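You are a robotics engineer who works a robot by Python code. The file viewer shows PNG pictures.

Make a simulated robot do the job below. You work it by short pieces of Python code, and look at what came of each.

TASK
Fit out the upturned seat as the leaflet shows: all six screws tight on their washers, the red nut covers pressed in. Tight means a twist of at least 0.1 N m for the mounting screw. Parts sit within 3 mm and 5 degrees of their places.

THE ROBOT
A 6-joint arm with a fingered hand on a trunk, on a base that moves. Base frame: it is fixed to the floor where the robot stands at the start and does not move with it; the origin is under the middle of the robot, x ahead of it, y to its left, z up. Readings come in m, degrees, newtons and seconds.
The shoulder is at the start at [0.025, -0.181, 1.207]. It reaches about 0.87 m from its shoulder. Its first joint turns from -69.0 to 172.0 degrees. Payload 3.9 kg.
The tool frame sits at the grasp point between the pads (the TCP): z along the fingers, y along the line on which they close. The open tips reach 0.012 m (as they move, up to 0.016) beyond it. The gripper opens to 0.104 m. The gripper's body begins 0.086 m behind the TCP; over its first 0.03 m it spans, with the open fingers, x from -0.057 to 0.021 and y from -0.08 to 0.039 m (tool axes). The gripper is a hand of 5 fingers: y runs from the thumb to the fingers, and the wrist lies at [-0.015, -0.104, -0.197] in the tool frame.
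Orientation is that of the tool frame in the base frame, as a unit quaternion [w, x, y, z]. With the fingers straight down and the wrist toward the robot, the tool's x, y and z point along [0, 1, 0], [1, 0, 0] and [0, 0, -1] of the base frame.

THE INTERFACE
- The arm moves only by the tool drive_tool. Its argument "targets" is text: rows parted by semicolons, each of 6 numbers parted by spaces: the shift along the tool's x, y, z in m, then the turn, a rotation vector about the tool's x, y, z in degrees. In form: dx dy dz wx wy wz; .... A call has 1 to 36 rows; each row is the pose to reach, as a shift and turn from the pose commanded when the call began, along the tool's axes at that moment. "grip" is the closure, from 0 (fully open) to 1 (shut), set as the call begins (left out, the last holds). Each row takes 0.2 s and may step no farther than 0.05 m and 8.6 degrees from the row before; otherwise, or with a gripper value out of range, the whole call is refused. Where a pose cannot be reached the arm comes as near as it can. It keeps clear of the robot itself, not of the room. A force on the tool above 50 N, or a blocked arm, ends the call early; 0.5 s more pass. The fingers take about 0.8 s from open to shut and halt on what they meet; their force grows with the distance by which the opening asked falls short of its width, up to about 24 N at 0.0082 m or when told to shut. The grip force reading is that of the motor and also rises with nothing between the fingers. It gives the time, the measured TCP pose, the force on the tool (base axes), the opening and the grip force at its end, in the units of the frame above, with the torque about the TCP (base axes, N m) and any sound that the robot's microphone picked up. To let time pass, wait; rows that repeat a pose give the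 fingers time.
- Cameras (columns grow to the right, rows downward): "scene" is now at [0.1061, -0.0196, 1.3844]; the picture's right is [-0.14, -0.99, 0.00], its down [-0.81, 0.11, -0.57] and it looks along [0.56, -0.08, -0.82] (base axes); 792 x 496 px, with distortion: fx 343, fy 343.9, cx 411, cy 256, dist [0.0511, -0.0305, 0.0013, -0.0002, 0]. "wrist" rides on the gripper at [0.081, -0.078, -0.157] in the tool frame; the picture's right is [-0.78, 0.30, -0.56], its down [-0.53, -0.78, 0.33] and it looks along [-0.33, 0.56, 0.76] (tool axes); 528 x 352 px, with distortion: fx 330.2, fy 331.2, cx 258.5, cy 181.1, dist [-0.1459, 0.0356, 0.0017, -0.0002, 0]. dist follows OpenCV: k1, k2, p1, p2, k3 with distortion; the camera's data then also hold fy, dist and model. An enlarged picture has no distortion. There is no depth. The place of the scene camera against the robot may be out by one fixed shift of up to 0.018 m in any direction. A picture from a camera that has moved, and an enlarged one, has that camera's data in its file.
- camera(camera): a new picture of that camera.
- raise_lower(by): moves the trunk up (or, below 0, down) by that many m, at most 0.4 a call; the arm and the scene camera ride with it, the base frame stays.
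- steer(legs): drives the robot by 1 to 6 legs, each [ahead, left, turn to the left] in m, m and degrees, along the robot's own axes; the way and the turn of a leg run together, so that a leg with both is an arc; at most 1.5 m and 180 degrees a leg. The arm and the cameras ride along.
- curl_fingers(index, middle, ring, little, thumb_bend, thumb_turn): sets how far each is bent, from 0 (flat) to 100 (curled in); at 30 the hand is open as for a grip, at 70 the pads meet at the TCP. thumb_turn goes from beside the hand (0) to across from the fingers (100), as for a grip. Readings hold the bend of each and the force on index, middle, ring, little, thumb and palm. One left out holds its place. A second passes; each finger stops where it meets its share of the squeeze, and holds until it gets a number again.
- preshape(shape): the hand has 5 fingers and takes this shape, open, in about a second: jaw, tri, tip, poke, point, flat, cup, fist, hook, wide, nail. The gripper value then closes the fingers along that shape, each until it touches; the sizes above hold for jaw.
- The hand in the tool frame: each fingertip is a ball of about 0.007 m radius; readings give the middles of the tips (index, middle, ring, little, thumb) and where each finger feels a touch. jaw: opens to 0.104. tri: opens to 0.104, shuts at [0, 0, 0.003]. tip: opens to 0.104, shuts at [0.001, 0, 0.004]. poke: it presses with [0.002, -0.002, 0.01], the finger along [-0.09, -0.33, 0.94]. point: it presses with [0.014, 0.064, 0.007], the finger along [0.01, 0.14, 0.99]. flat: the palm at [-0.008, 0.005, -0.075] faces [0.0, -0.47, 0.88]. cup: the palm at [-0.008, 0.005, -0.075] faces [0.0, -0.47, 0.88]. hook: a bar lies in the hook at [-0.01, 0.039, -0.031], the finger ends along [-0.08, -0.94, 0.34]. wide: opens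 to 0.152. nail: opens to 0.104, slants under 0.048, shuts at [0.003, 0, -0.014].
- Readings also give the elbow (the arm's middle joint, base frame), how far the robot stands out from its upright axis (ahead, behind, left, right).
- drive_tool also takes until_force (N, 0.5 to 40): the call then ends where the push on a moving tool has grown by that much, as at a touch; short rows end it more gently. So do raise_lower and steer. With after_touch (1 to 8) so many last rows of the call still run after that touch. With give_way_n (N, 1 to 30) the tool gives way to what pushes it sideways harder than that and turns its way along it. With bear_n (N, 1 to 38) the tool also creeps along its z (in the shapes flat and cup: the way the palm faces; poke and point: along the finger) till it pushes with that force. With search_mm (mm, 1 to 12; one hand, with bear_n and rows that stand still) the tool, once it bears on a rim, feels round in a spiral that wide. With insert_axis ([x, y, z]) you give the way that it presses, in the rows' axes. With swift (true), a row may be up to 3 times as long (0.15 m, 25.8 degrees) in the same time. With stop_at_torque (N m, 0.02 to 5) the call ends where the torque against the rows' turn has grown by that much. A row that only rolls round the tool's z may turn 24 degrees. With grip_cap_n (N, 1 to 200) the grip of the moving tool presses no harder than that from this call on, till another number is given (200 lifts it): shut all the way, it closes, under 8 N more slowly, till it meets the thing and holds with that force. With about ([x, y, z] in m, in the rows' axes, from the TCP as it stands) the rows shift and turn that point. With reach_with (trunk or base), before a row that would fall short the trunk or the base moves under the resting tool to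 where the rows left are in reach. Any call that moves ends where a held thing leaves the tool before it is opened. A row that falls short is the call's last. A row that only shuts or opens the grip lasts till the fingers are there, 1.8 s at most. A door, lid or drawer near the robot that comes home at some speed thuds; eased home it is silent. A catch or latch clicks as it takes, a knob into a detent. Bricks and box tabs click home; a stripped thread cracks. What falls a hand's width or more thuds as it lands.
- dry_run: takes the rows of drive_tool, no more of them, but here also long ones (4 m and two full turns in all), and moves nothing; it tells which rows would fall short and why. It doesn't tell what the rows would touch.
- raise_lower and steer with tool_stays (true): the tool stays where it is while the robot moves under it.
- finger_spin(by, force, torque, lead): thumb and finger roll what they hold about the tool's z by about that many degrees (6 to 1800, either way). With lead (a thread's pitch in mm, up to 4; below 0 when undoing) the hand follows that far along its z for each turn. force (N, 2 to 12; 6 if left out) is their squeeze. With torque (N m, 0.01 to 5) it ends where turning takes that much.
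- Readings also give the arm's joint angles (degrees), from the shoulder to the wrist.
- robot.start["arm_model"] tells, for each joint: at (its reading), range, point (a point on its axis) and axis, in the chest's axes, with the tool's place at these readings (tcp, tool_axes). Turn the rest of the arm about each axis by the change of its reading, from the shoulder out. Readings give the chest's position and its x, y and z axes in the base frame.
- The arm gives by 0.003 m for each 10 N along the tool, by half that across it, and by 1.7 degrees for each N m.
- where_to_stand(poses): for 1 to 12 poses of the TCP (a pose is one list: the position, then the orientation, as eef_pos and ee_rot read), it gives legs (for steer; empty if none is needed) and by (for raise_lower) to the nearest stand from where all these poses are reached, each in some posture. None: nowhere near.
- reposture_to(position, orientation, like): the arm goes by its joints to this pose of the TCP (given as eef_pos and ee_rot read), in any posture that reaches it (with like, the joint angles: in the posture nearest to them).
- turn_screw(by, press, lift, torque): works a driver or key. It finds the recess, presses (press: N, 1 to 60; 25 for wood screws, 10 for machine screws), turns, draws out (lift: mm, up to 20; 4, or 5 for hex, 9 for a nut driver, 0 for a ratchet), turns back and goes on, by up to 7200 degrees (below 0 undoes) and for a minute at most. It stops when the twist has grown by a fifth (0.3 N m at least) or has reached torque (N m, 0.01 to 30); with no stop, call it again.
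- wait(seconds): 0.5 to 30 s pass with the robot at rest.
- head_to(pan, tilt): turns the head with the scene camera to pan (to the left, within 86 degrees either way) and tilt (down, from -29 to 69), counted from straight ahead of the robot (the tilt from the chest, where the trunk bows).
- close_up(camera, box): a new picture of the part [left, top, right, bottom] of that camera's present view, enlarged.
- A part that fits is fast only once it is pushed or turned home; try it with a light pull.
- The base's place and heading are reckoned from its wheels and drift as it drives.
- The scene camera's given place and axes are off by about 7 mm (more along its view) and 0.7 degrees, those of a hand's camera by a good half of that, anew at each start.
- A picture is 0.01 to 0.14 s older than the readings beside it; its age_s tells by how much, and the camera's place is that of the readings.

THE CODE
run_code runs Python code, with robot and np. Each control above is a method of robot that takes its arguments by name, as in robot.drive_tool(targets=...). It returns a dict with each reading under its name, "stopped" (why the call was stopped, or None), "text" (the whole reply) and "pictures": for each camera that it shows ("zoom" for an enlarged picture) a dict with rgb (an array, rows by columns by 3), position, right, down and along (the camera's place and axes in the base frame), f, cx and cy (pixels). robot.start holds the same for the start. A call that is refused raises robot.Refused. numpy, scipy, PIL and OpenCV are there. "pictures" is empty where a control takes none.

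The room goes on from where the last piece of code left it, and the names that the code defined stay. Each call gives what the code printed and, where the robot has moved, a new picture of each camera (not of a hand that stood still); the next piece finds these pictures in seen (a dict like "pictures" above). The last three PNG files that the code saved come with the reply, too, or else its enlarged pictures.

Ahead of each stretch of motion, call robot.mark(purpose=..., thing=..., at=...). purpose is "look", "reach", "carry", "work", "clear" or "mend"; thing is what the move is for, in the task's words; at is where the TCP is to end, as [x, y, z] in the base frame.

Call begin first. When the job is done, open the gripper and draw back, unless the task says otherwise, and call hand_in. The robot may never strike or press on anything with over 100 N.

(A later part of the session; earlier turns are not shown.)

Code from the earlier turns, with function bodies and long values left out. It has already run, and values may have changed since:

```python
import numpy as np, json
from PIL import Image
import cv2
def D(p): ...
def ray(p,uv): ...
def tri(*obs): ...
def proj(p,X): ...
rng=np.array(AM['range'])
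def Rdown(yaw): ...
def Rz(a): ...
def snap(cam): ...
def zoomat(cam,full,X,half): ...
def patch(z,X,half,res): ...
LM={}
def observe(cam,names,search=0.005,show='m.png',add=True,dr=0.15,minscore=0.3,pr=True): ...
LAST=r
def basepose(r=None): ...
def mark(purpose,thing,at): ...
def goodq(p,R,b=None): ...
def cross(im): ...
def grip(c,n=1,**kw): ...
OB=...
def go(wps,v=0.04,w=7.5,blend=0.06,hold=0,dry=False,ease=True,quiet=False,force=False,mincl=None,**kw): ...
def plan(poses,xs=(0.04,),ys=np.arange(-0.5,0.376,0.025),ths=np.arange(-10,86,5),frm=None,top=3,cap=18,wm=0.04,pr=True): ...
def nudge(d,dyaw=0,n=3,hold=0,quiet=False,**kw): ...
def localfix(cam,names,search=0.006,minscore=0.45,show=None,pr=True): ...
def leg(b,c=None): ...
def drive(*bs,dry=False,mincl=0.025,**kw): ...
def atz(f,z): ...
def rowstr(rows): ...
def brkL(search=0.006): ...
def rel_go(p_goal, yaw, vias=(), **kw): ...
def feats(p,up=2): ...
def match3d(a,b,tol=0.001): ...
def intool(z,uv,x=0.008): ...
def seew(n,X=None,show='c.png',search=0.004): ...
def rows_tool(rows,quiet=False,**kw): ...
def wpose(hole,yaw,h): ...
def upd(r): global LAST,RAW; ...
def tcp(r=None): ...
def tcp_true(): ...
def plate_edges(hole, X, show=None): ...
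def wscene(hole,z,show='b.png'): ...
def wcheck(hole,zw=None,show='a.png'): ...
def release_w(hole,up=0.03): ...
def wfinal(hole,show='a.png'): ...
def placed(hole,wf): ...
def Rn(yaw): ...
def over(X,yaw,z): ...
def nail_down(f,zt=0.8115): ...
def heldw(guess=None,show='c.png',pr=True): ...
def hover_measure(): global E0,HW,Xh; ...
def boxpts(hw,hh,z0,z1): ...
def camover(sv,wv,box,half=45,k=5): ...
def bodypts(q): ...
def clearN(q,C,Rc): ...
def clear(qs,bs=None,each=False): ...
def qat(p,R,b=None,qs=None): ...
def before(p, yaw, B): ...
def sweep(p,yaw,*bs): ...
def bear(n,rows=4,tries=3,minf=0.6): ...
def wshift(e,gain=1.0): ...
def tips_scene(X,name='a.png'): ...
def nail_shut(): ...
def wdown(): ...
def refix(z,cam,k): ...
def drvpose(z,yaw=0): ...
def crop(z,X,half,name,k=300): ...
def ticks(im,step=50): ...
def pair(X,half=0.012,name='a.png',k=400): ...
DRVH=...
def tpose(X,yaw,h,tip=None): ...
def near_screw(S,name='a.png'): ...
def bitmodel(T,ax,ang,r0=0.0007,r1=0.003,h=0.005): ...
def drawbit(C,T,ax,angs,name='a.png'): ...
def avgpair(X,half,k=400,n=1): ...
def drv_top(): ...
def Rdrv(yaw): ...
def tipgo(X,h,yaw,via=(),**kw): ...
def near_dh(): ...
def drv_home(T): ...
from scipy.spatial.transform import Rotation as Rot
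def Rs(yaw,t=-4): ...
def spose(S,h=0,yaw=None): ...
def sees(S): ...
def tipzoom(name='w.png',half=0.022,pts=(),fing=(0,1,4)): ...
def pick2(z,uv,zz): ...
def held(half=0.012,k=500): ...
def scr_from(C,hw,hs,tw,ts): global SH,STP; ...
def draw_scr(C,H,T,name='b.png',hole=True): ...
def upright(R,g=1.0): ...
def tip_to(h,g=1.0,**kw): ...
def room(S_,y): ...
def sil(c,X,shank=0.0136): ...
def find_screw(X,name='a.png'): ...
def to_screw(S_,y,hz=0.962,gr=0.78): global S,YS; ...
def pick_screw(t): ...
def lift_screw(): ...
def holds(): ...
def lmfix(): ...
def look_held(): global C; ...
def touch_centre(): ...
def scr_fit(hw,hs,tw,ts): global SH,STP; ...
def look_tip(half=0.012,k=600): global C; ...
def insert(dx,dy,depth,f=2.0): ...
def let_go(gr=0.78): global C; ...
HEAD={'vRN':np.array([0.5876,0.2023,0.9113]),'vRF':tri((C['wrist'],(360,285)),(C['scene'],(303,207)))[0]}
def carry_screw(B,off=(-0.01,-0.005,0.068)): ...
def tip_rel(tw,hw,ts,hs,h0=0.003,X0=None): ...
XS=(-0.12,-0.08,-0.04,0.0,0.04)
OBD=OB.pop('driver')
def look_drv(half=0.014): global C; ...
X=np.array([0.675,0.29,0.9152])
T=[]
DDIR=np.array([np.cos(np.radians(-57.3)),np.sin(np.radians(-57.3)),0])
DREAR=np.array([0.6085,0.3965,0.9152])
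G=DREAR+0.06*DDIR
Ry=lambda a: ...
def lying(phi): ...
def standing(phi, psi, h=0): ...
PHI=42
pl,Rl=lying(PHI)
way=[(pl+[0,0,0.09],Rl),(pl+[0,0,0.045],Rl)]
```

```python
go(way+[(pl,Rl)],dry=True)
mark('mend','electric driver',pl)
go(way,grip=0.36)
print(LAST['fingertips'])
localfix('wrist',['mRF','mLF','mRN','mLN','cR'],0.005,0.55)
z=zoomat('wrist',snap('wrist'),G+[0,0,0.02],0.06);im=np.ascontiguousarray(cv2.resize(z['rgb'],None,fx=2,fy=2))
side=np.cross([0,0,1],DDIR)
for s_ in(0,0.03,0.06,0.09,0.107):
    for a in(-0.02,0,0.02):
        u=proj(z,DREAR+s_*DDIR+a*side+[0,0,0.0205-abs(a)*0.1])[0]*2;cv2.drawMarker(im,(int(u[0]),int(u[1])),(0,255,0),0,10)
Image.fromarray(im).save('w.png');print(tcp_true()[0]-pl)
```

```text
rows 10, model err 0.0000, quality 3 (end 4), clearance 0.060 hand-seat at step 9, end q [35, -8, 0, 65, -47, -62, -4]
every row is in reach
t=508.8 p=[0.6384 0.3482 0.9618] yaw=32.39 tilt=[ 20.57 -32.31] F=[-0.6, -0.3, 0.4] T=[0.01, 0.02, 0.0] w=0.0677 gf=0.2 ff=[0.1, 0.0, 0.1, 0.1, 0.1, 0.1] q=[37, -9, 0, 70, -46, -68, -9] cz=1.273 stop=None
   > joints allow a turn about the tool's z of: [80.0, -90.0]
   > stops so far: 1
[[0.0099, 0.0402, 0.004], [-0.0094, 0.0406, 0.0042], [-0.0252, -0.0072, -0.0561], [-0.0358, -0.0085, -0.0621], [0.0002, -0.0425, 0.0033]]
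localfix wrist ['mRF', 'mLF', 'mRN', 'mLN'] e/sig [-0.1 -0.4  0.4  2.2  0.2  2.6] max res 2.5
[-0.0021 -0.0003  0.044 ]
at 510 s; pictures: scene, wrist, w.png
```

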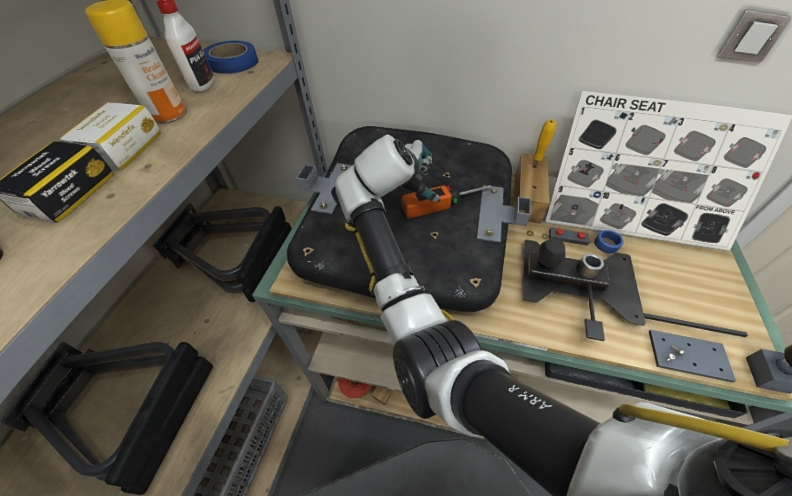

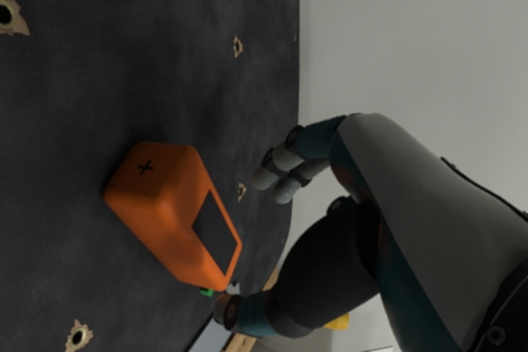

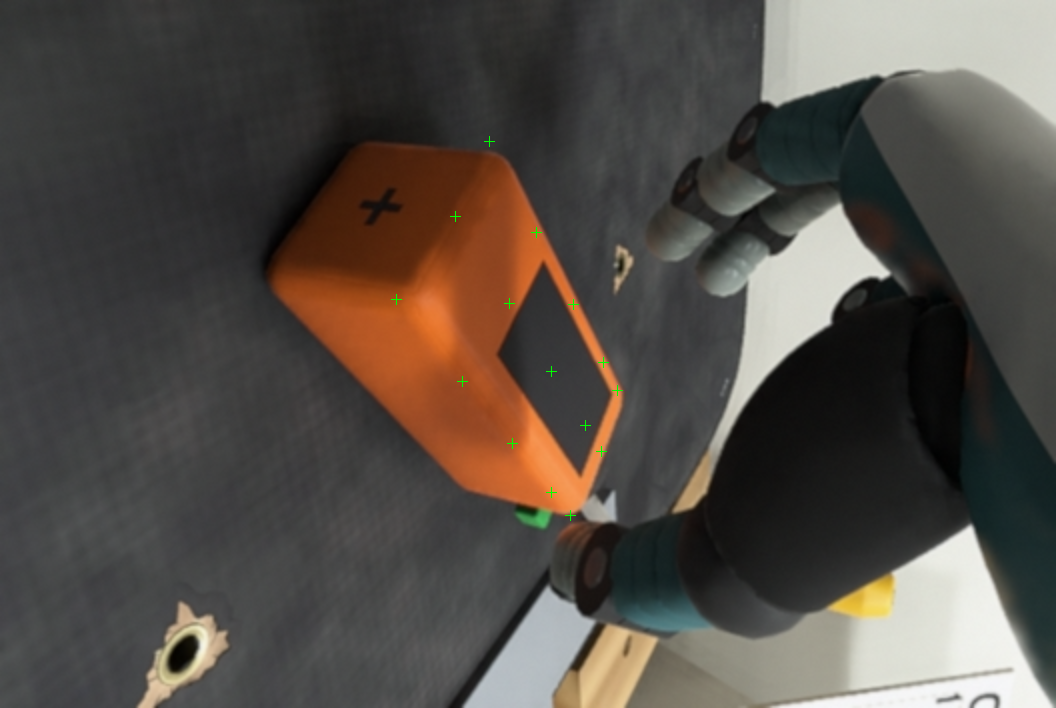

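```python
rel_go(pl+[0,0,0.001],Rl,v=0.015)
grip(1.0,grip_cap_n=200);print(LAST.get('touch'))
```

```text
t=515.0 p=[0.642  0.3481 0.9187] yaw=32.83 tilt=[ 20.73 -32.05] F=[0.9, 0.5, -0.6] T=[0.01, 0.01, 0.01] w=0.0677 gf=0.0 ff=[0.1, 0.1, 0.1, 0.1, 0.1, 0.1] q=[36, -8, 0, 65, -47, -62, -4] cz=1.273 stop=None
   > joints allow a turn about the tool's z of: [70.0, -80.0]
   > stops so far: 1
t=516.9 p=[0.6418 0.3482 0.9184] yaw=32.84 tilt=[ 20.71 -32.02] F=[-0.4, 0.3, -0.3] T=[0.02, 0.03, 0.02] w=0.0363 gf=24.0 ff=[9.5, 9.4, 0.1, 0.1, 19.4, 0.0] q=[36, -8, 0, 65, -47, -62, -4] cz=1.273 stop=None
   > mean force: [-0.02, 0.35, -0.09]
   > touch: [[0.0091, 0.0191, 0.0045], [-0.0098, 0.0195, 0.0048], -, -, [0.0005, -0.0234, 0.0033]]
   > joints allow a turn about the tool's z of: [70.0, -80.0]
   > stops so far: 1
   tips [[0.01, 0.0231, 0.0039], [-0.0088, 0.0229, 0.0049], [-0.0246, -0.0066, -0.0581], [-0.0361, -0.008, -0.0642], [0.0001, -0.0273, 0.0025]]
[[0.0091, 0.0191, 0.0045], [-0.0098, 0.0195, 0.0048], None, None, [0.0005, -0.0234, 0.0033]]
at 517 s; pictures: scene, wrist
```

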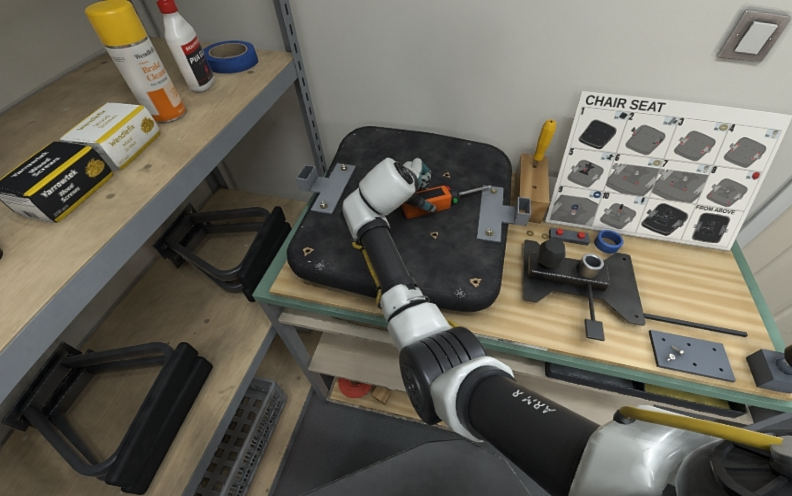

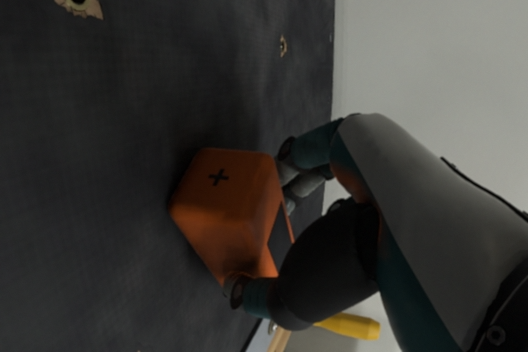

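```python
p,R=tcp_true();TIP=R.T@(DREAR+0.22*DDIR-p);TOP=R.T@(DREAR-p);print(TIP,TOP)
HELD=[(tuple(TOP+(TIP-TOP)*s_/0.22),r_) for s_,r_ in((0.02,0.029),(0.055,0.029),(0.09,0.029),(0.115,0.032),(0.15,0.005),(0.185,0.005),(0.218,0.003))]
ps,Rs_=standing(PHI,0,0.085)
mark('mend','electric driver',ps)
nudge([0,0,0.05],n=4)
p,R=tcp();way=[(p+[0,0,0.05],R),(np.array([0.70,0.24,1.12]),Rot.from_matrix(np.stack([R,Rs_]))),(ps+[-0.02,0.03,0.035],Rs_)]
from scipy.spatial.transform import Slerp
way[1]=(way[1][0],Slerp([0,1],way[1][1])(0.55).as_matrix())
go(way,dry=True)
z=zoomat('scene',snap('scene'),p+R@TIP*0.5,0.1);im=np.ascontiguousarray(z['rgb']).copy();p,R=tcp_true()
for t_ in(TIP,TOP): u=proj(z,p+R@t_)[0];cv2.drawMarker(im,(int(u[0]),int(u[1])),(0,255,0),0,10)
Image.fromarray(im).save('s.png')
```

```text
[-0.1183 -0.0023  0.1098] [ 0.0459 -0.0018 -0.0367]
t=518.3 p=[0.6415 0.3492 0.97  ] yaw=32.91 tilt=[ 20.7  -32.31] F=[-0.1, -0.7, -3.3] T=[0.04, 0.0, 0.02] w=0.0323 gf=23.7 ff=[12.4, 10.7, 0.0, 0.0, 23.1, 0.0] q=[38, -9, 0, 71, -45, -68, -11] cz=1.273 stop=None
   > touch: [[0.0091, 0.0194, 0.0035], [-0.0088, 0.0189, 0.0045], -, -, [0.0002, -0.023, 0.003]]
   > joints allow a turn about the tool's z of: [80.0, -90.0]
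   > stops so far: 1
rows 22, model err 0.0001, quality 3 (end 29), clearance 0.038 held-sockR at step 16, end q [50, 17, 0, 62, -40, -86, 122]
every row is in reach
at 519 s; pictures: scene, wrist, s.png
```

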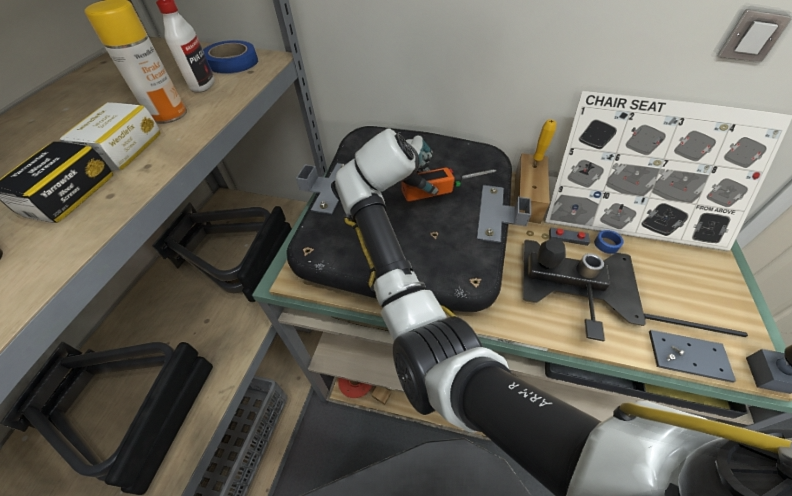

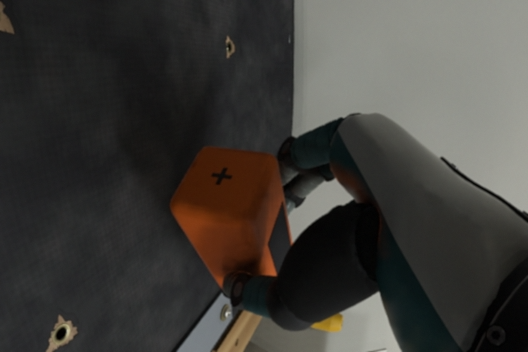

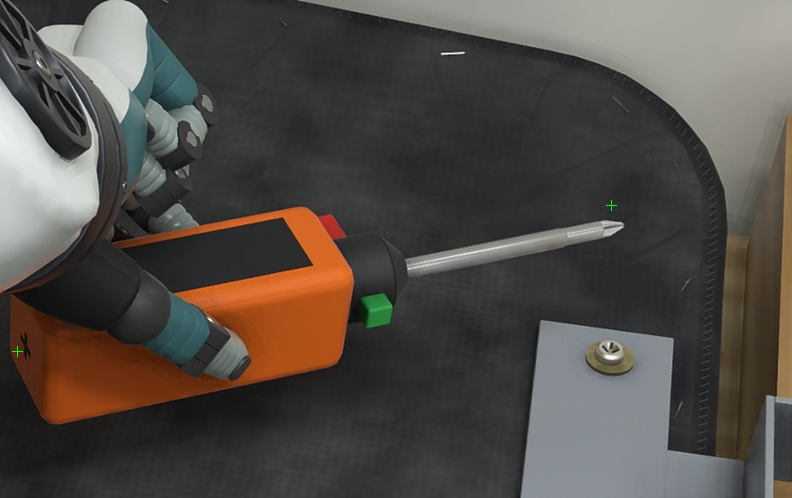

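```python
go(way);print(LAST.get('touch'))
localfix('scene',['mRF','mLF','mRN','mLN','cR','cL','dh'],0.003,0.6)
p,R=tcp_true();z=zoomat('scene',snap('scene'),p+R@TIP*0.5,0.12);im=np.ascontiguousarray(z['rgb']).copy()
for X in(p+R@TIP,p+R@TOP,LM['dh']): u=proj(z,X)[0];cv2.drawMarker(im,(int(u[0]),int(u[1])),(0,255,0),0,10)
Image.fromarray(im).save('s.png');print(p+R@TIP-LM['dh'])
```

```text
t=527.0 p=[0.7632 0.1299 1.1055] yaw=-89.75 tilt=[42.65  0.19] F=[0.2, -0.4, -4.0] T=[0.04, 0.02, 0.0] w=0.0320 gf=24.4 ff=[12.0, 11.8, 0.0, 0.0, 23.6, 0.0] q=[51, 16, 0, 63, -41, -87, 121] cz=1.272 stop=None
   > touch: [[0.0091, 0.019, 0.0042], [-0.0087, 0.0191, 0.0042], -, -, [-0.0002, -0.0227, 0.0026]]
   > joints allow a turn about the tool's z of: [60.0, -270.0]
   > stops so far: 1
[[0.0091, 0.019, 0.0042], [-0.0087, 0.0191, 0.0042], None, None, [-0.0002, -0.0227, 0.0026]]
localfix scene ['mRF', 'mRN', 'mLN', 'cR', 'dh'] e/sig [ 0.6 -0.2  0.4  1.3  0.3 -0.2] max res 0.6
[-0.0188  0.031   0.0594]
at 528 s; pictures: scene, wrist, s.png
```

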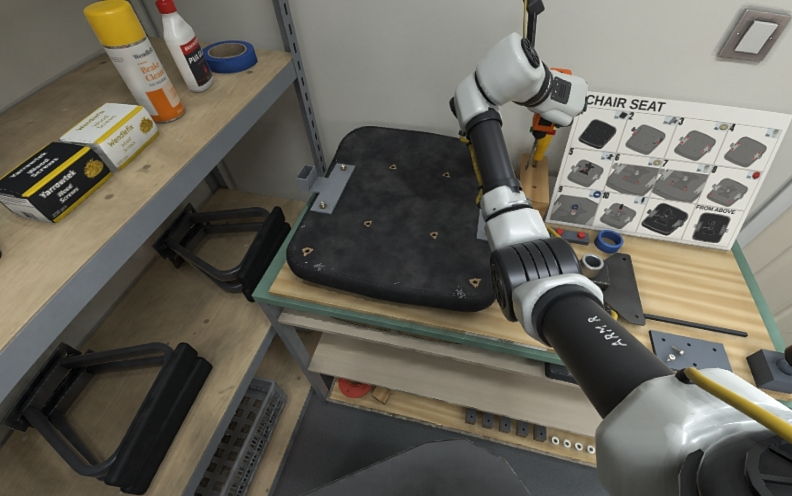

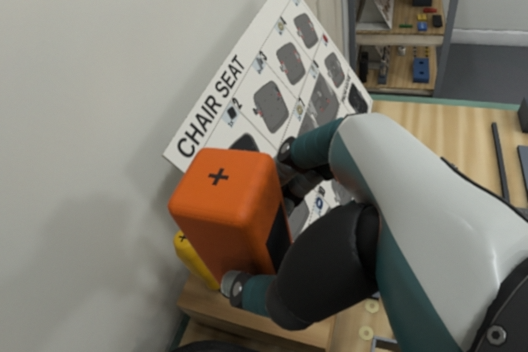

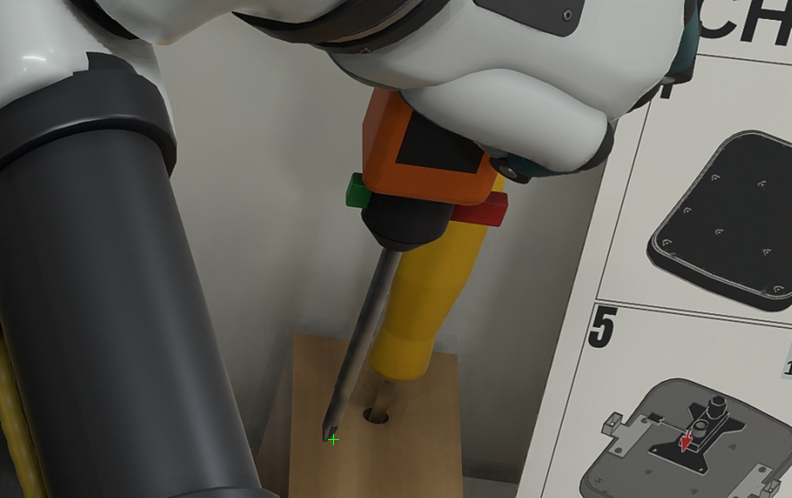

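```python
o,dv=ray(z,(326,438));Z=(p+R@TIP)[2];T=o+dv*(Z-o[2])/dv[2];TIP=R.T@(T-p);print(TIP)
ax=R@(TIP-TOP);ax/=np.linalg.norm(ax);print('lean',np.degrees(ax[:2]))
Rv=Rot.from_rotvec(np.cross(ax,[0,0,-1])).as_matrix()@R
rel_go(LM['dh']+[0,0,0.008]-Rv@TIP,Rv,vias=[(LM['dh']+[0,0,0.03]-Rv@TIP,Rv)],v=0.02,mincl=0.0)
localfix('scene',['mRF','mLF','mRN','mLN','cR','cL'],0.003,0.6)
c=crop(zoomat('scene',snap('scene'),LM['dh']+[0,0,0.008],0.02),LM['dh']+[0,0,0.008],0.02,None,600);im=ticks(c['rgb']).copy()
for h_ in(0,0.004,0.008,0.012,0.02): u=proj(c,LM['dh']+[0,0,h_])[0];cv2.drawMarker(im,(int(u[0]),int(u[1])),(0,255,0),0,8)
Image.fromarray(im).save('a.png');p,R=tcp();print(p+R@TIP-LM['dh'])
```

```text
[-0.118  -0.0052  0.1101]
lean [-0.0456  0.9   ]
t=533.8 p=[0.7825 0.0973 1.052 ] yaw=-89.61 tilt=[42.62 -0.08] F=[0.1, 0.2, -2.9] T=[0.05, 0.04, -0.01] w=0.0316 gf=24.2 ff=[12.0, 11.9, 0.0, 0.0, 23.8, 0.0] q=[48, 20, 0, 57, -39, -79, 126] cz=1.272 stop=None
   > touch: [[0.0091, 0.0188, 0.0042], [-0.0086, 0.0182, 0.0043], -, -, [0.0012, -0.0234, 0.0025]]
   > joints allow a turn about the tool's z of: [60.0, -270.0]
   > stops so far: 1
localfix scene ['mRF', 'mRN', 'mLN', 'cR'] e/sig [ 0.3 -0.2  0.3  0.9  0.5  0. ] max res 0.5
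[ 0.0008 -0.0003  0.0059]
at 535 s; pictures: scene, wrist, a.png
```

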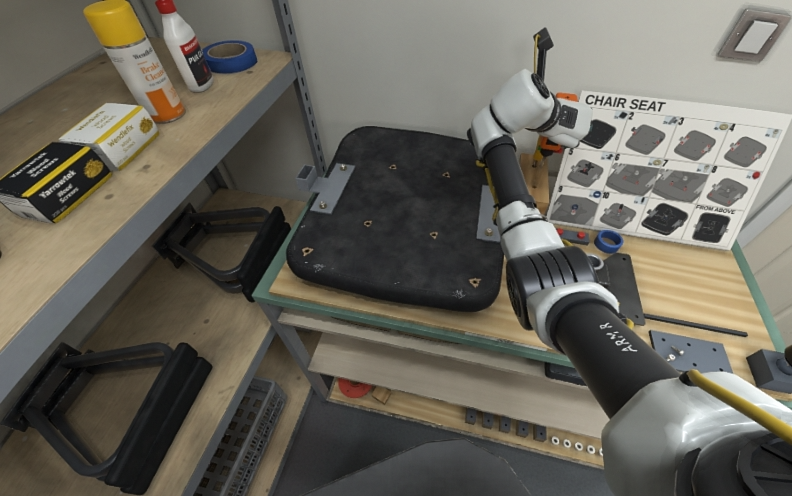

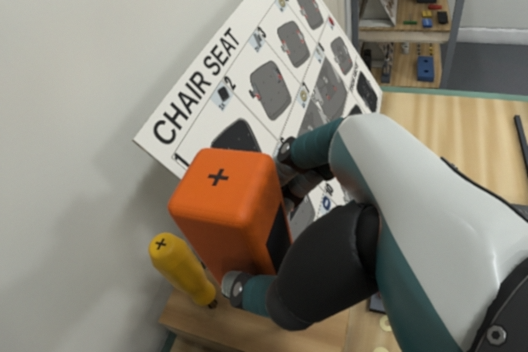

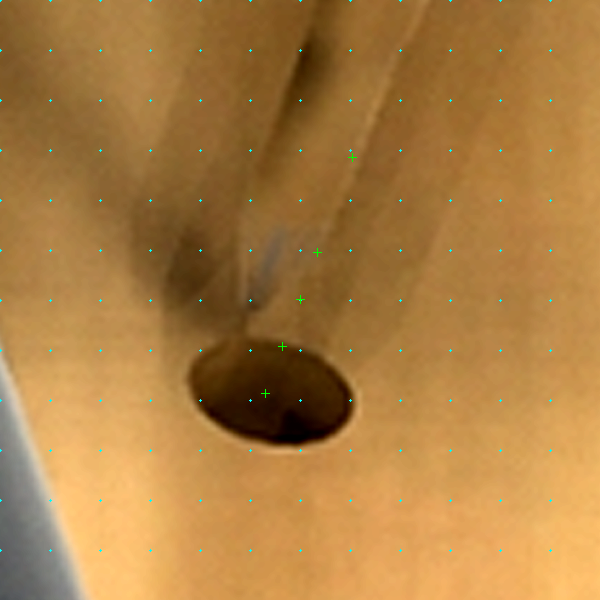

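```python
o,dv=ray(c,(252,312));o2,d2=ray(c,(272,392));Hc=o2+d2*(LM['dh'][2]-o2[2])/d2[2];T=o+dv*(LM['dh'][2]+0.0065-o[2])/dv[2];d=Hc-T;print(d)
p,R=tcp();rows=[R.T@np.r_[d[:2]*min(1,(k+1)/1.5),-z_] for k,z_ in enumerate([0.001,0.003,0.008,0.014,0.022])]
rows_tool(rows,until_force=3.0)
c=crop(zoomat('scene',snap('scene'),LM['dh']+[0,0,0.008],0.02),LM['dh']+[0,0,0.008],0.02,None,600);Image.fromarray(ticks(c['rgb'])).save('a.png')
```

```text
[ 0.0003 -0.0031 -0.0065]
t=540.6 p=[0.7828 0.0958 1.0302] yaw=-89.57 tilt=[42.68  0.03] F=[0.8, 0.0, -3.4] T=[0.0, -0.02, -0.01] w=0.0308 gf=24.2 ff=[11.9, 12.3, 0.0, 0.0, 24.2, 0.0] q=[46, 20, 0, 55, -39, -77, 128] cz=1.272 stop=None
   > touch: [[0.0078, 0.0189, 0.0045], [-0.0097, 0.0177, 0.0038], -, -, [-0.0012, -0.0235, 0.0025]]
   > joints allow a turn about the tool's z of: [60.0, -100.0]
   > stops so far: 1
at 541 s; pictures: scene, wrist, a.png
```

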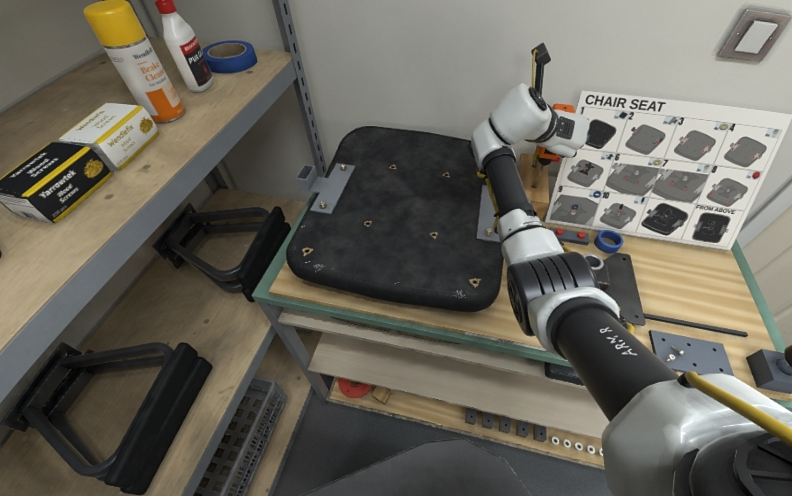

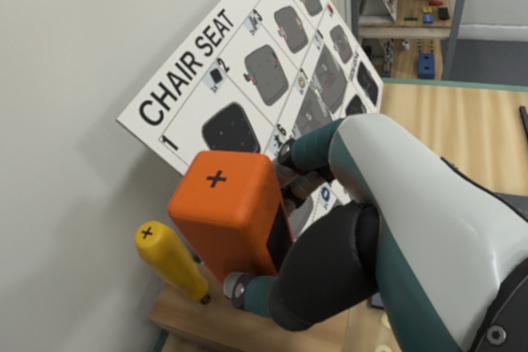

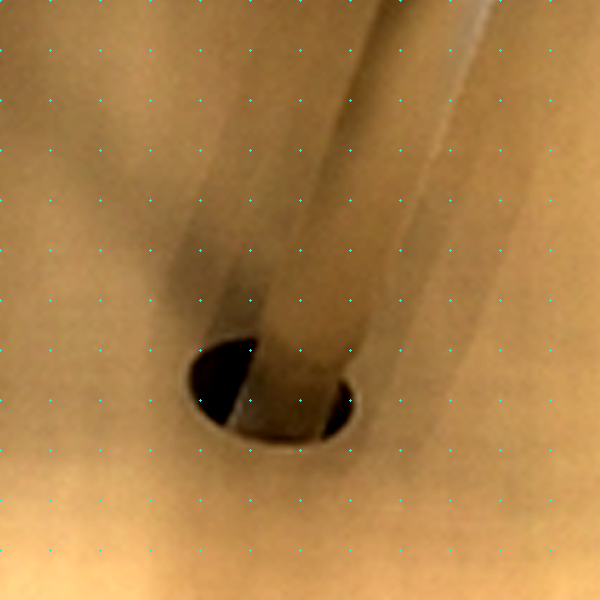

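```python
p,R=tcp();rows=[R.T@np.r_[0,0.0005,-z_] for z_ in(0.008,0.018,0.028,0.038,0.045,0.049,0.053)]
rows_tool(rows,until_force=3.0)
HELD=[]
for y in(-90,0):
    for z_ in(0.9895,1.085):
        q,m=goodq(np.r_[LM['dh'][:2],z_],Rdown(y));print(y,z_,m,q if q is None else q.round(),None if q is None else clear(q[None]))
```

```text
t=547.2 p=[0.7831 0.096  0.985 ] yaw=-89.66 tilt=[42.58 -0.02] F=[-0.8, 0.7, -2.1] T=[0.1, 0.04, 0.01] w=0.0308 gf=24.1 ff=[12.4, 11.5, 0.0, 0.1, 24.4, 0.1] q=[44, 19, 0, 50, -41, -72, 134] cz=1.272 stop=stopped in row 7: the force on the tool changed by as much as was asked; the commanded pose now lies on the row's line, as far along as the tool got
   > touch: [[0.0086, 0.0179, 0.0037], [-0.008, 0.0173, 0.0038], -, -, [0.0, -0.0242, 0.0034]]
   > joints allow a turn about the tool's z of: [60.0, -100.0]
   > stops so far: 1
   > stopped in row 7: the force on the tool changed by as much as was asked; the commanded pose now lies on the row's line, as far along as the tool got
-90 0.9895 -99 None None
-90 1.085 -99 None None
0 0.9895 21.107463566713438 [ 57.  30.   0.  44.  10. -67.  11.] (np.float64(0.04782438864184434), 'hand-leaflet at step 0')
0 1.085 23.81135171604687 [ 66.  31.   0.  47.   8. -78.   9.] (np.float64(0.11296779753781801), 'hand-leaflet at step 0')
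at 547 s; pictures: scene, wrist
```

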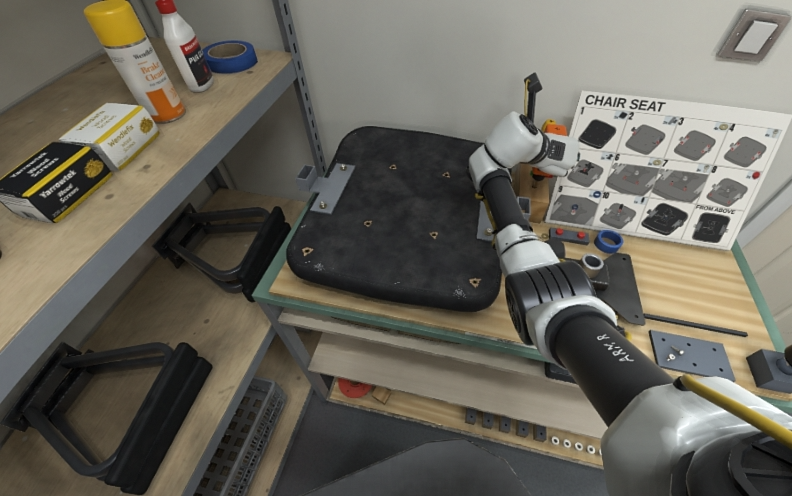

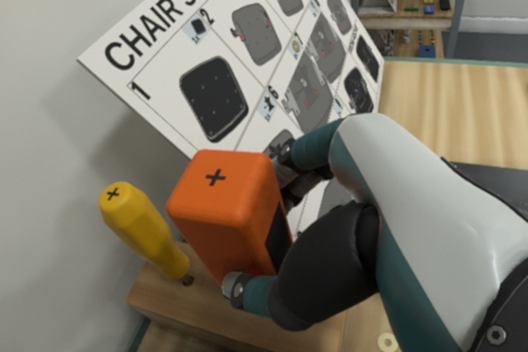

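```python
p,R=tcp();DT=np.array([0.785,0.101,1.0412])
way=[(p+[-0.002,0,0.002],R),(p+[-0.03,0,0.085],R),(drvpose(1.085,0)+[-0.045,0.02,0],10)]
go(way,dry=True,blend=0.02)
mark('reach','electric driver',drvpose(0.9895))
grip(0.36)
go(way[1:],blend=0.03)
OB['driver']=OBD
localfix('wrist',['mRF','mLF','mRN','dh'],0.005,0.55)
z=zoomat('wrist',snap('wrist'),DT,0.035);im,n=patch(z,DT,0.035,0.0001);Image.fromarray(ticks(cross(im))).save('a.png')
```

```text
rows 18, model err 0.0000, quality 26 (end 28), clearance 0.089 elbow-seat at step 0, end q [54, 35, 0, 69, 20, -87, 7]
every row is in reach
t=552.6 p=[0.7823 0.0937 0.9852] yaw=-89.68 tilt=[42.63 -0.18] F=[0.8, -0.6, 0.2] T=[0.02, 0.04, -0.02] w=0.0676 gf=0.0 ff=[0.0, 0.1, 0.0, 0.0, 0.0, 0.0] q=[44, 19, 0, 50, -41, -72, 134] cz=1.272 stop=None
   > mean force: [-0.39, 0.29, -0.47]
   > joints allow a turn about the tool's z of: [60.0, -100.0]
   > stops so far: 1
   tips [[0.0095, 0.0398, 0.0039], [-0.0085, 0.0417, 0.004], [-0.0254, -0.0072, -0.0571], [-0.0375, -0.0071, -0.062], [-0.0002, -0.0416, 0.0025]]
t=556.7 p=[0.739  0.1182 1.0857] yaw=9.82 tilt=[0.1  0.04] F=[0.9, 0.5, -0.3] T=[0.02, -0.01, -0.02] w=0.0676 gf=0.1 ff=[0.0, 0.0, 0.1, 0.0, 0.0, 0.1] q=[53, 34, 0, 72, 19, -89, 8] cz=1.272 stop=None
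   > joints allow a turn about the tool's z of: [80.0, -50.0]
   > stops so far: 1
localfix wrist ['mRF'] e/sig [ 0.9  0.5  0.5 -0.3  0.4  0.1] max res 0.1
at 557 s; pictures: scene, wrist, a.png
```

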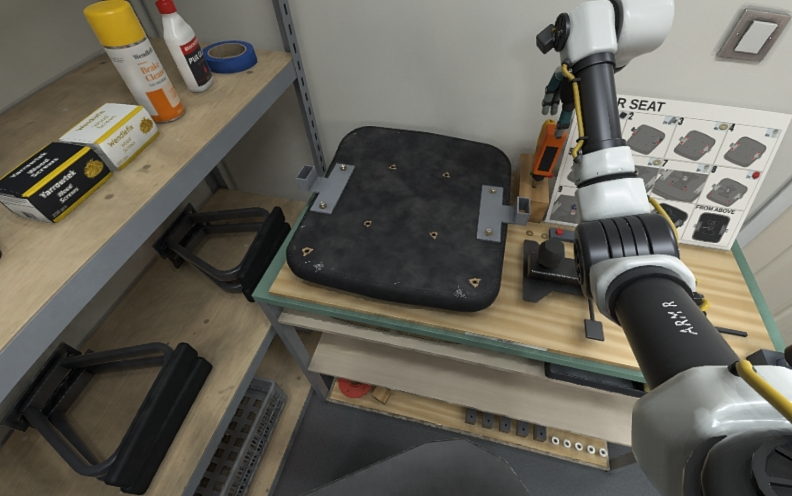

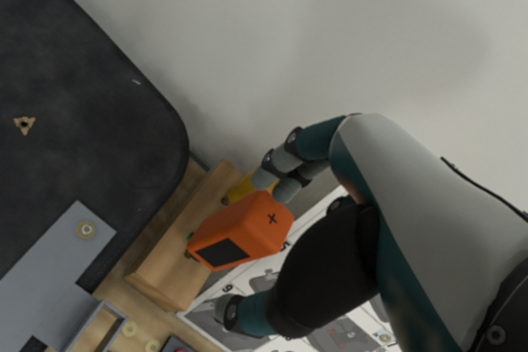

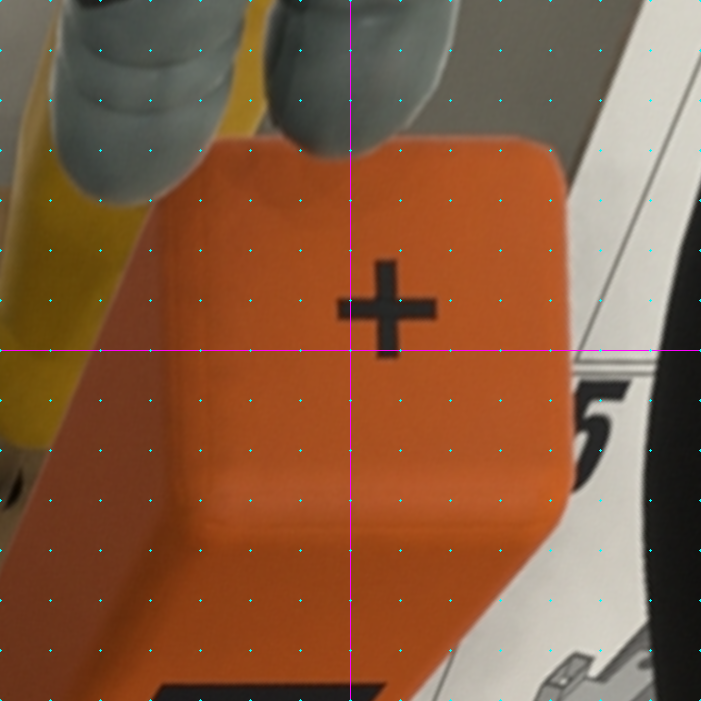

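```python
DT=np.array([0.7875,0.0982,1.0412])
rel_go(drvpose(0.9895,1),1,vias=[(drvpose(1.074,1),1),(drvpose(1.05,1),1)],blend=0.02,v=0.03,mincl=0.0)
tp,im=drv_top();print(tp)
grip(1.0,grip_cap_n=200);print(LAST.get('touch'))
OBD=OB.pop('driver');
mark('carry','electric driver',HEAD['vRF']+[0,0,0.175])
rows_tool([[0,0,-z_] for z_ in(0.004,0.012,0.028,0.05,0.075,0.098)]);print(LAST.get('touch'))
HELD=list(DRVH)
TOP,im=drv_top();print(TOP)
localfix('wrist',['mRF','mLF','dh'],0.005,0.55);localfix('scene',['mRF','mLF','mRN','mLN','cR','cL','dh'],0.003,0.6)
p,R=tcp_true();C=pair(p+R@np.array([0,0,0.165]),0.016,'a.png',600)
```

```text
t=558.7 p=[0.7874 0.0938 0.9886] yaw=0.86 tilt=[-0.08  0.04] F=[0.4, 0.8, -0.6] T=[-0.04, -0.01, 0.0] w=0.0676 gf=0.0 ff=[0.0, 0.0, 0.1, 0.0, 0.0, 0.1] q=[57, 31, 0, 44, 11, -67, 10] cz=1.272 stop=None
   > joints allow a turn about the tool's z of: [40.0, -20.0]
   > stops so far: 1
[ 0.0013  0.0022 -0.051 ]
t=560.4 p=[0.7873 0.0938 0.9889] yaw=0.85 tilt=[-0.09  0.06] F=[0.3, 0.1, 0.5] T=[0.01, 0.05, -0.02] w=0.0351 gf=24.3 ff=[10.1, 9.7, 0.0, 0.0, 20.0, 0.1] q=[57, 31, 0, 45, 11, -67, 10] cz=1.271 stop=None
   > mean force: [0.01, 0.08, -0.05]
   > touch: [[0.0082, 0.0191, 0.0041], [-0.0081, 0.0195, 0.0041], -, -, [-0.0001, -0.0232, 0.0032]]
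   > joints allow a turn about the tool's z of: [40.0, -20.0]
   > stops so far: 1
   tips [[0.009, 0.024, 0.004], [-0.0083, 0.0243, 0.0042], [-0.0252, -0.0063, -0.0582], [-0.0365, -0.0083, -0.0637], [-0.0006, -0.0279, 0.0032]]
[[0.0082, 0.0191, 0.0041], [-0.0081, 0.0195, 0.0041], None, None, [-0.0001, -0.0232, 0.0032]]
t=562.8 p=[0.7881 0.0941 1.0851] yaw=0.99 tilt=[0.03 0.02] F=[0.0, -0.1, -3.5] T=[-0.02, -0.02, 0.0] w=0.0310 gf=24.2 ff=[12.1, 11.9, 0.0, 0.0, 24.0, 0.0] q=[66, 32, 0, 48, 9, -78, 8] cz=1.272 stop=None
   > touch: [[0.0077, 0.0193, 0.0038], [-0.0093, 0.0193, 0.004], -, -, [0.0004, -0.0231, 0.0026]]
   > joints allow a turn about the tool's z of: [40.0, -30.0]
   > stops so far: 1
[[0.0077, 0.0193, 0.0038], [-0.0093, 0.0193, 0.004], None, None, [0.0004, -0.0231, 0.0026]]
[ 0.0024  0.0009 -0.051 ]
localfix wrist ['dh'] e/sig [ 0.2 -1.   0.2  0.4  0.1  0.1] max res 0.1
localfix scene ['mRN', 'cR', 'dh'] e/sig [ 0.7 -0.2  0.6  1.2  0.  -0.2] max res 0.6
at 563 s; pictures: scene, wrist, a.png
```

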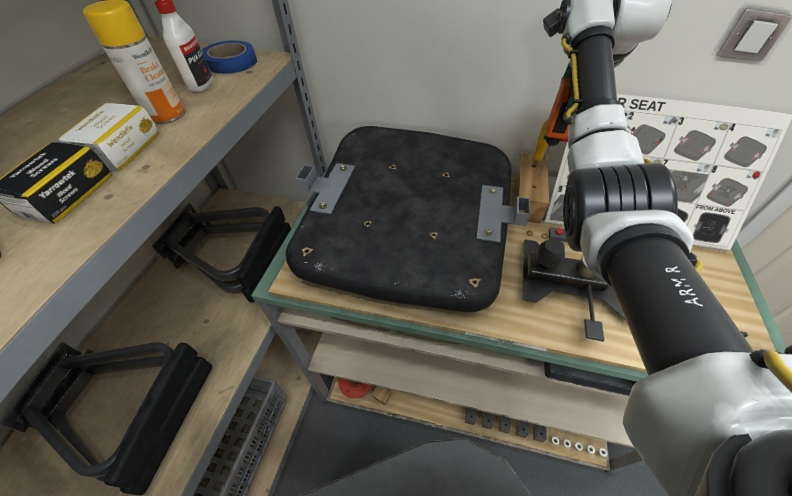

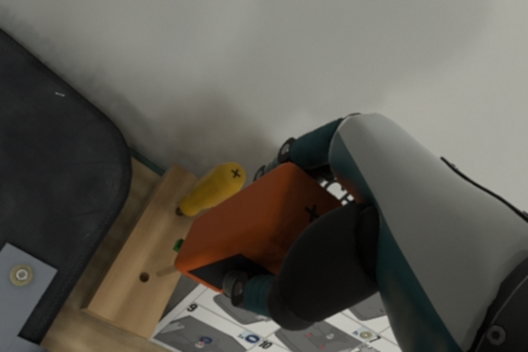

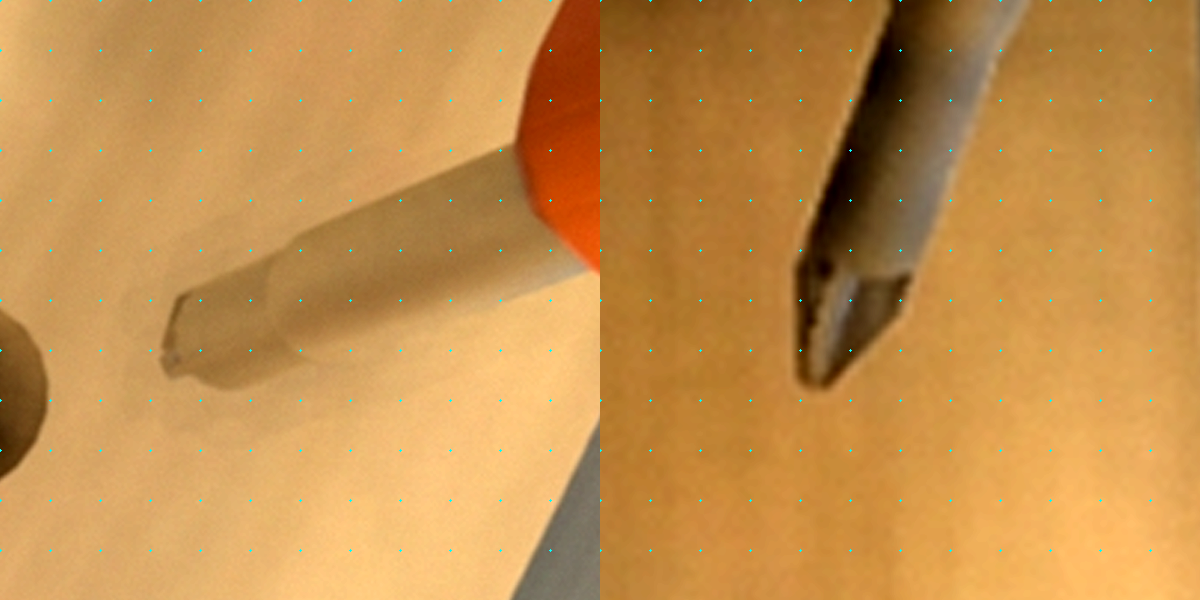

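```python
T,e=tri((C['wrist'],(170,362)),(C['scene'],(213,383)));p,R=tcp_true();print(R.T@(T-p),e)
o,dv=ray(C['wrist'],(170,362));ot,dt=R.T@(o-p),R.T@dv;TIP=ot+dt*(0.167-ot[2])/dt[2];print(TIP)
HOLE='vRF';HEAD['vRF']=np.array([0.729,0.2017,0.9057]);YD=45
tipgo(HEAD[HOLE],0.004,YD,via=[[0.02,-0.03,0.022],[0,0,0.012]],v=0.03,blend=0.015,mincl=0.002)
look_drv()
```

```text
[ 0.0042 -0.0053  0.167 ] [7.719563020575388e-05, 7.719563020574711e-05]
[ 0.0043 -0.0053  0.167 ]
t=565.1 p=[0.7301 0.2008 1.0774] yaw=45.04 tilt=[1.35 0.6 ] F=[0.0, 0.5, -2.9] T=[0.01, -0.02, -0.02] w=0.0309 gf=24.0 ff=[12.1, 11.9, 0.0, 0.1, 23.9, 0.0] q=[58, 30, 0, 65, 35, -89, -23] cz=1.272 stop=None
   > touch: [[0.0084, 0.0189, 0.004], [-0.009, 0.0193, 0.0046], -, -, [0.0002, -0.023, 0.0032]]
   > joints allow a turn about the tool's z of: [110.0, -30.0]
   > stops so far: 1
localfix wrist ['mRF', 'mLF'] e/sig [ 0.2 -0.2  0.3  0.3  0.8 -0.4] max res 1.1
expected tip - head [-1.34  0.86  4.47]
at 565 s; pictures: scene, wrist, a.png
```

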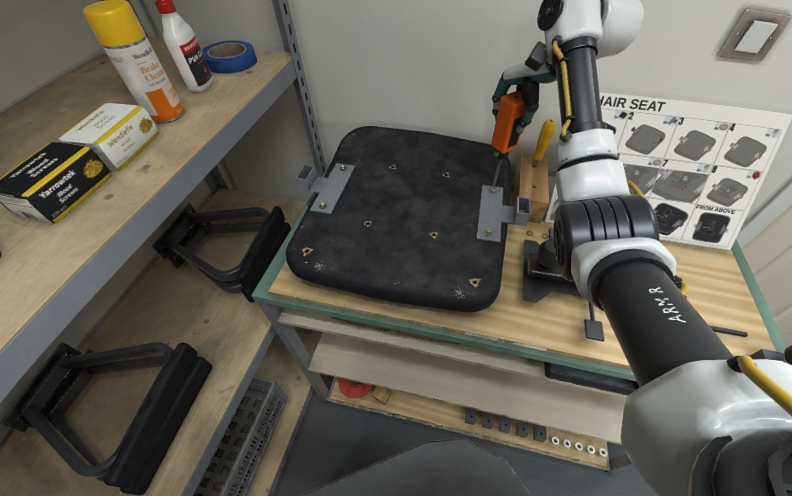

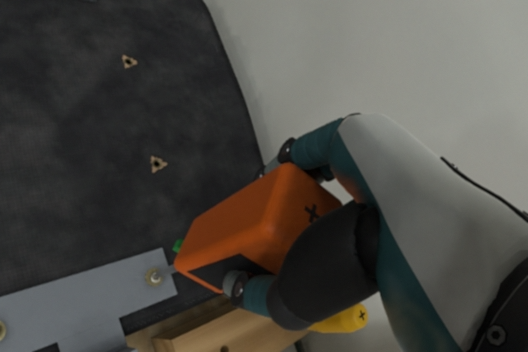

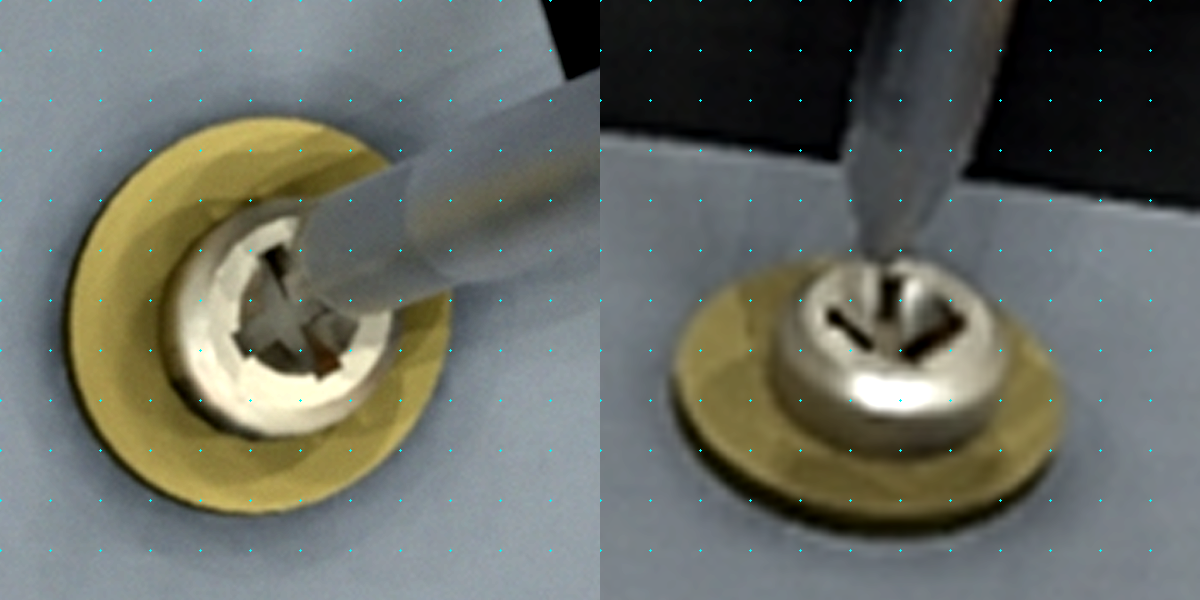

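```python
d=tip_rel((292,292),(298,316),(283,258),(297,318),0.004,HEAD[HOLE])
p,R=tcp_true();TIP=R.T@(HEAD[HOLE]+d-p);print(TIP)
mark('work','bracket screw',p-[0,0,0.007])
def seat_bit(d,f=3.0):
    p,R=tcp();rows=[R.T@np.r_[-d[:2],-(d[2]-0.001)*0.5],R.T@np.r_[-d[:2],-(d[2]-0.0005)]]
    rows_tool(rows,quiet=True)
    p,R=tcp();r=rows_tool([R.T@np.array([0,0,-0.0004*k]) for k in range(1,14)],until_force=f);return r
seat_bit(d);look_drv()
```

```text
tip-hole [-1.42  1.25  4.36] [ 0.1 -0.6  0.5  0.5  0.5]
[ 0.0046 -0.0051  0.1671]
t=568.9 p=[0.7313 0.1985 1.0697] yaw=44.99 tilt=[1.37 0.52] F=[0.0, 0.3, -0.2] T=[0.0, -0.04, -0.03] w=0.0309 gf=23.8 ff=[11.8, 11.9, 0.0, 0.0, 23.6, 0.0] q=[58, 30, 0, 65, 36, -88, -23] cz=1.273 stop=None
   > touch: [[0.0079, 0.0193, 0.004], [-0.0085, 0.0187, 0.0043], -, -, [0.0004, -0.0225, 0.0035]]
   > joints allow a turn about the tool's z of: [110.0, -30.0]
   > stops so far: 1
localfix wrist ['mRF', 'mLF'] e/sig [ 1.2  0.   0.3  0.1  1.4 -0.3] max res 1.3
expected tip - head [-0.59 -2.06 -3.21]
at 571 s; pictures: scene, wrist, a.png
```

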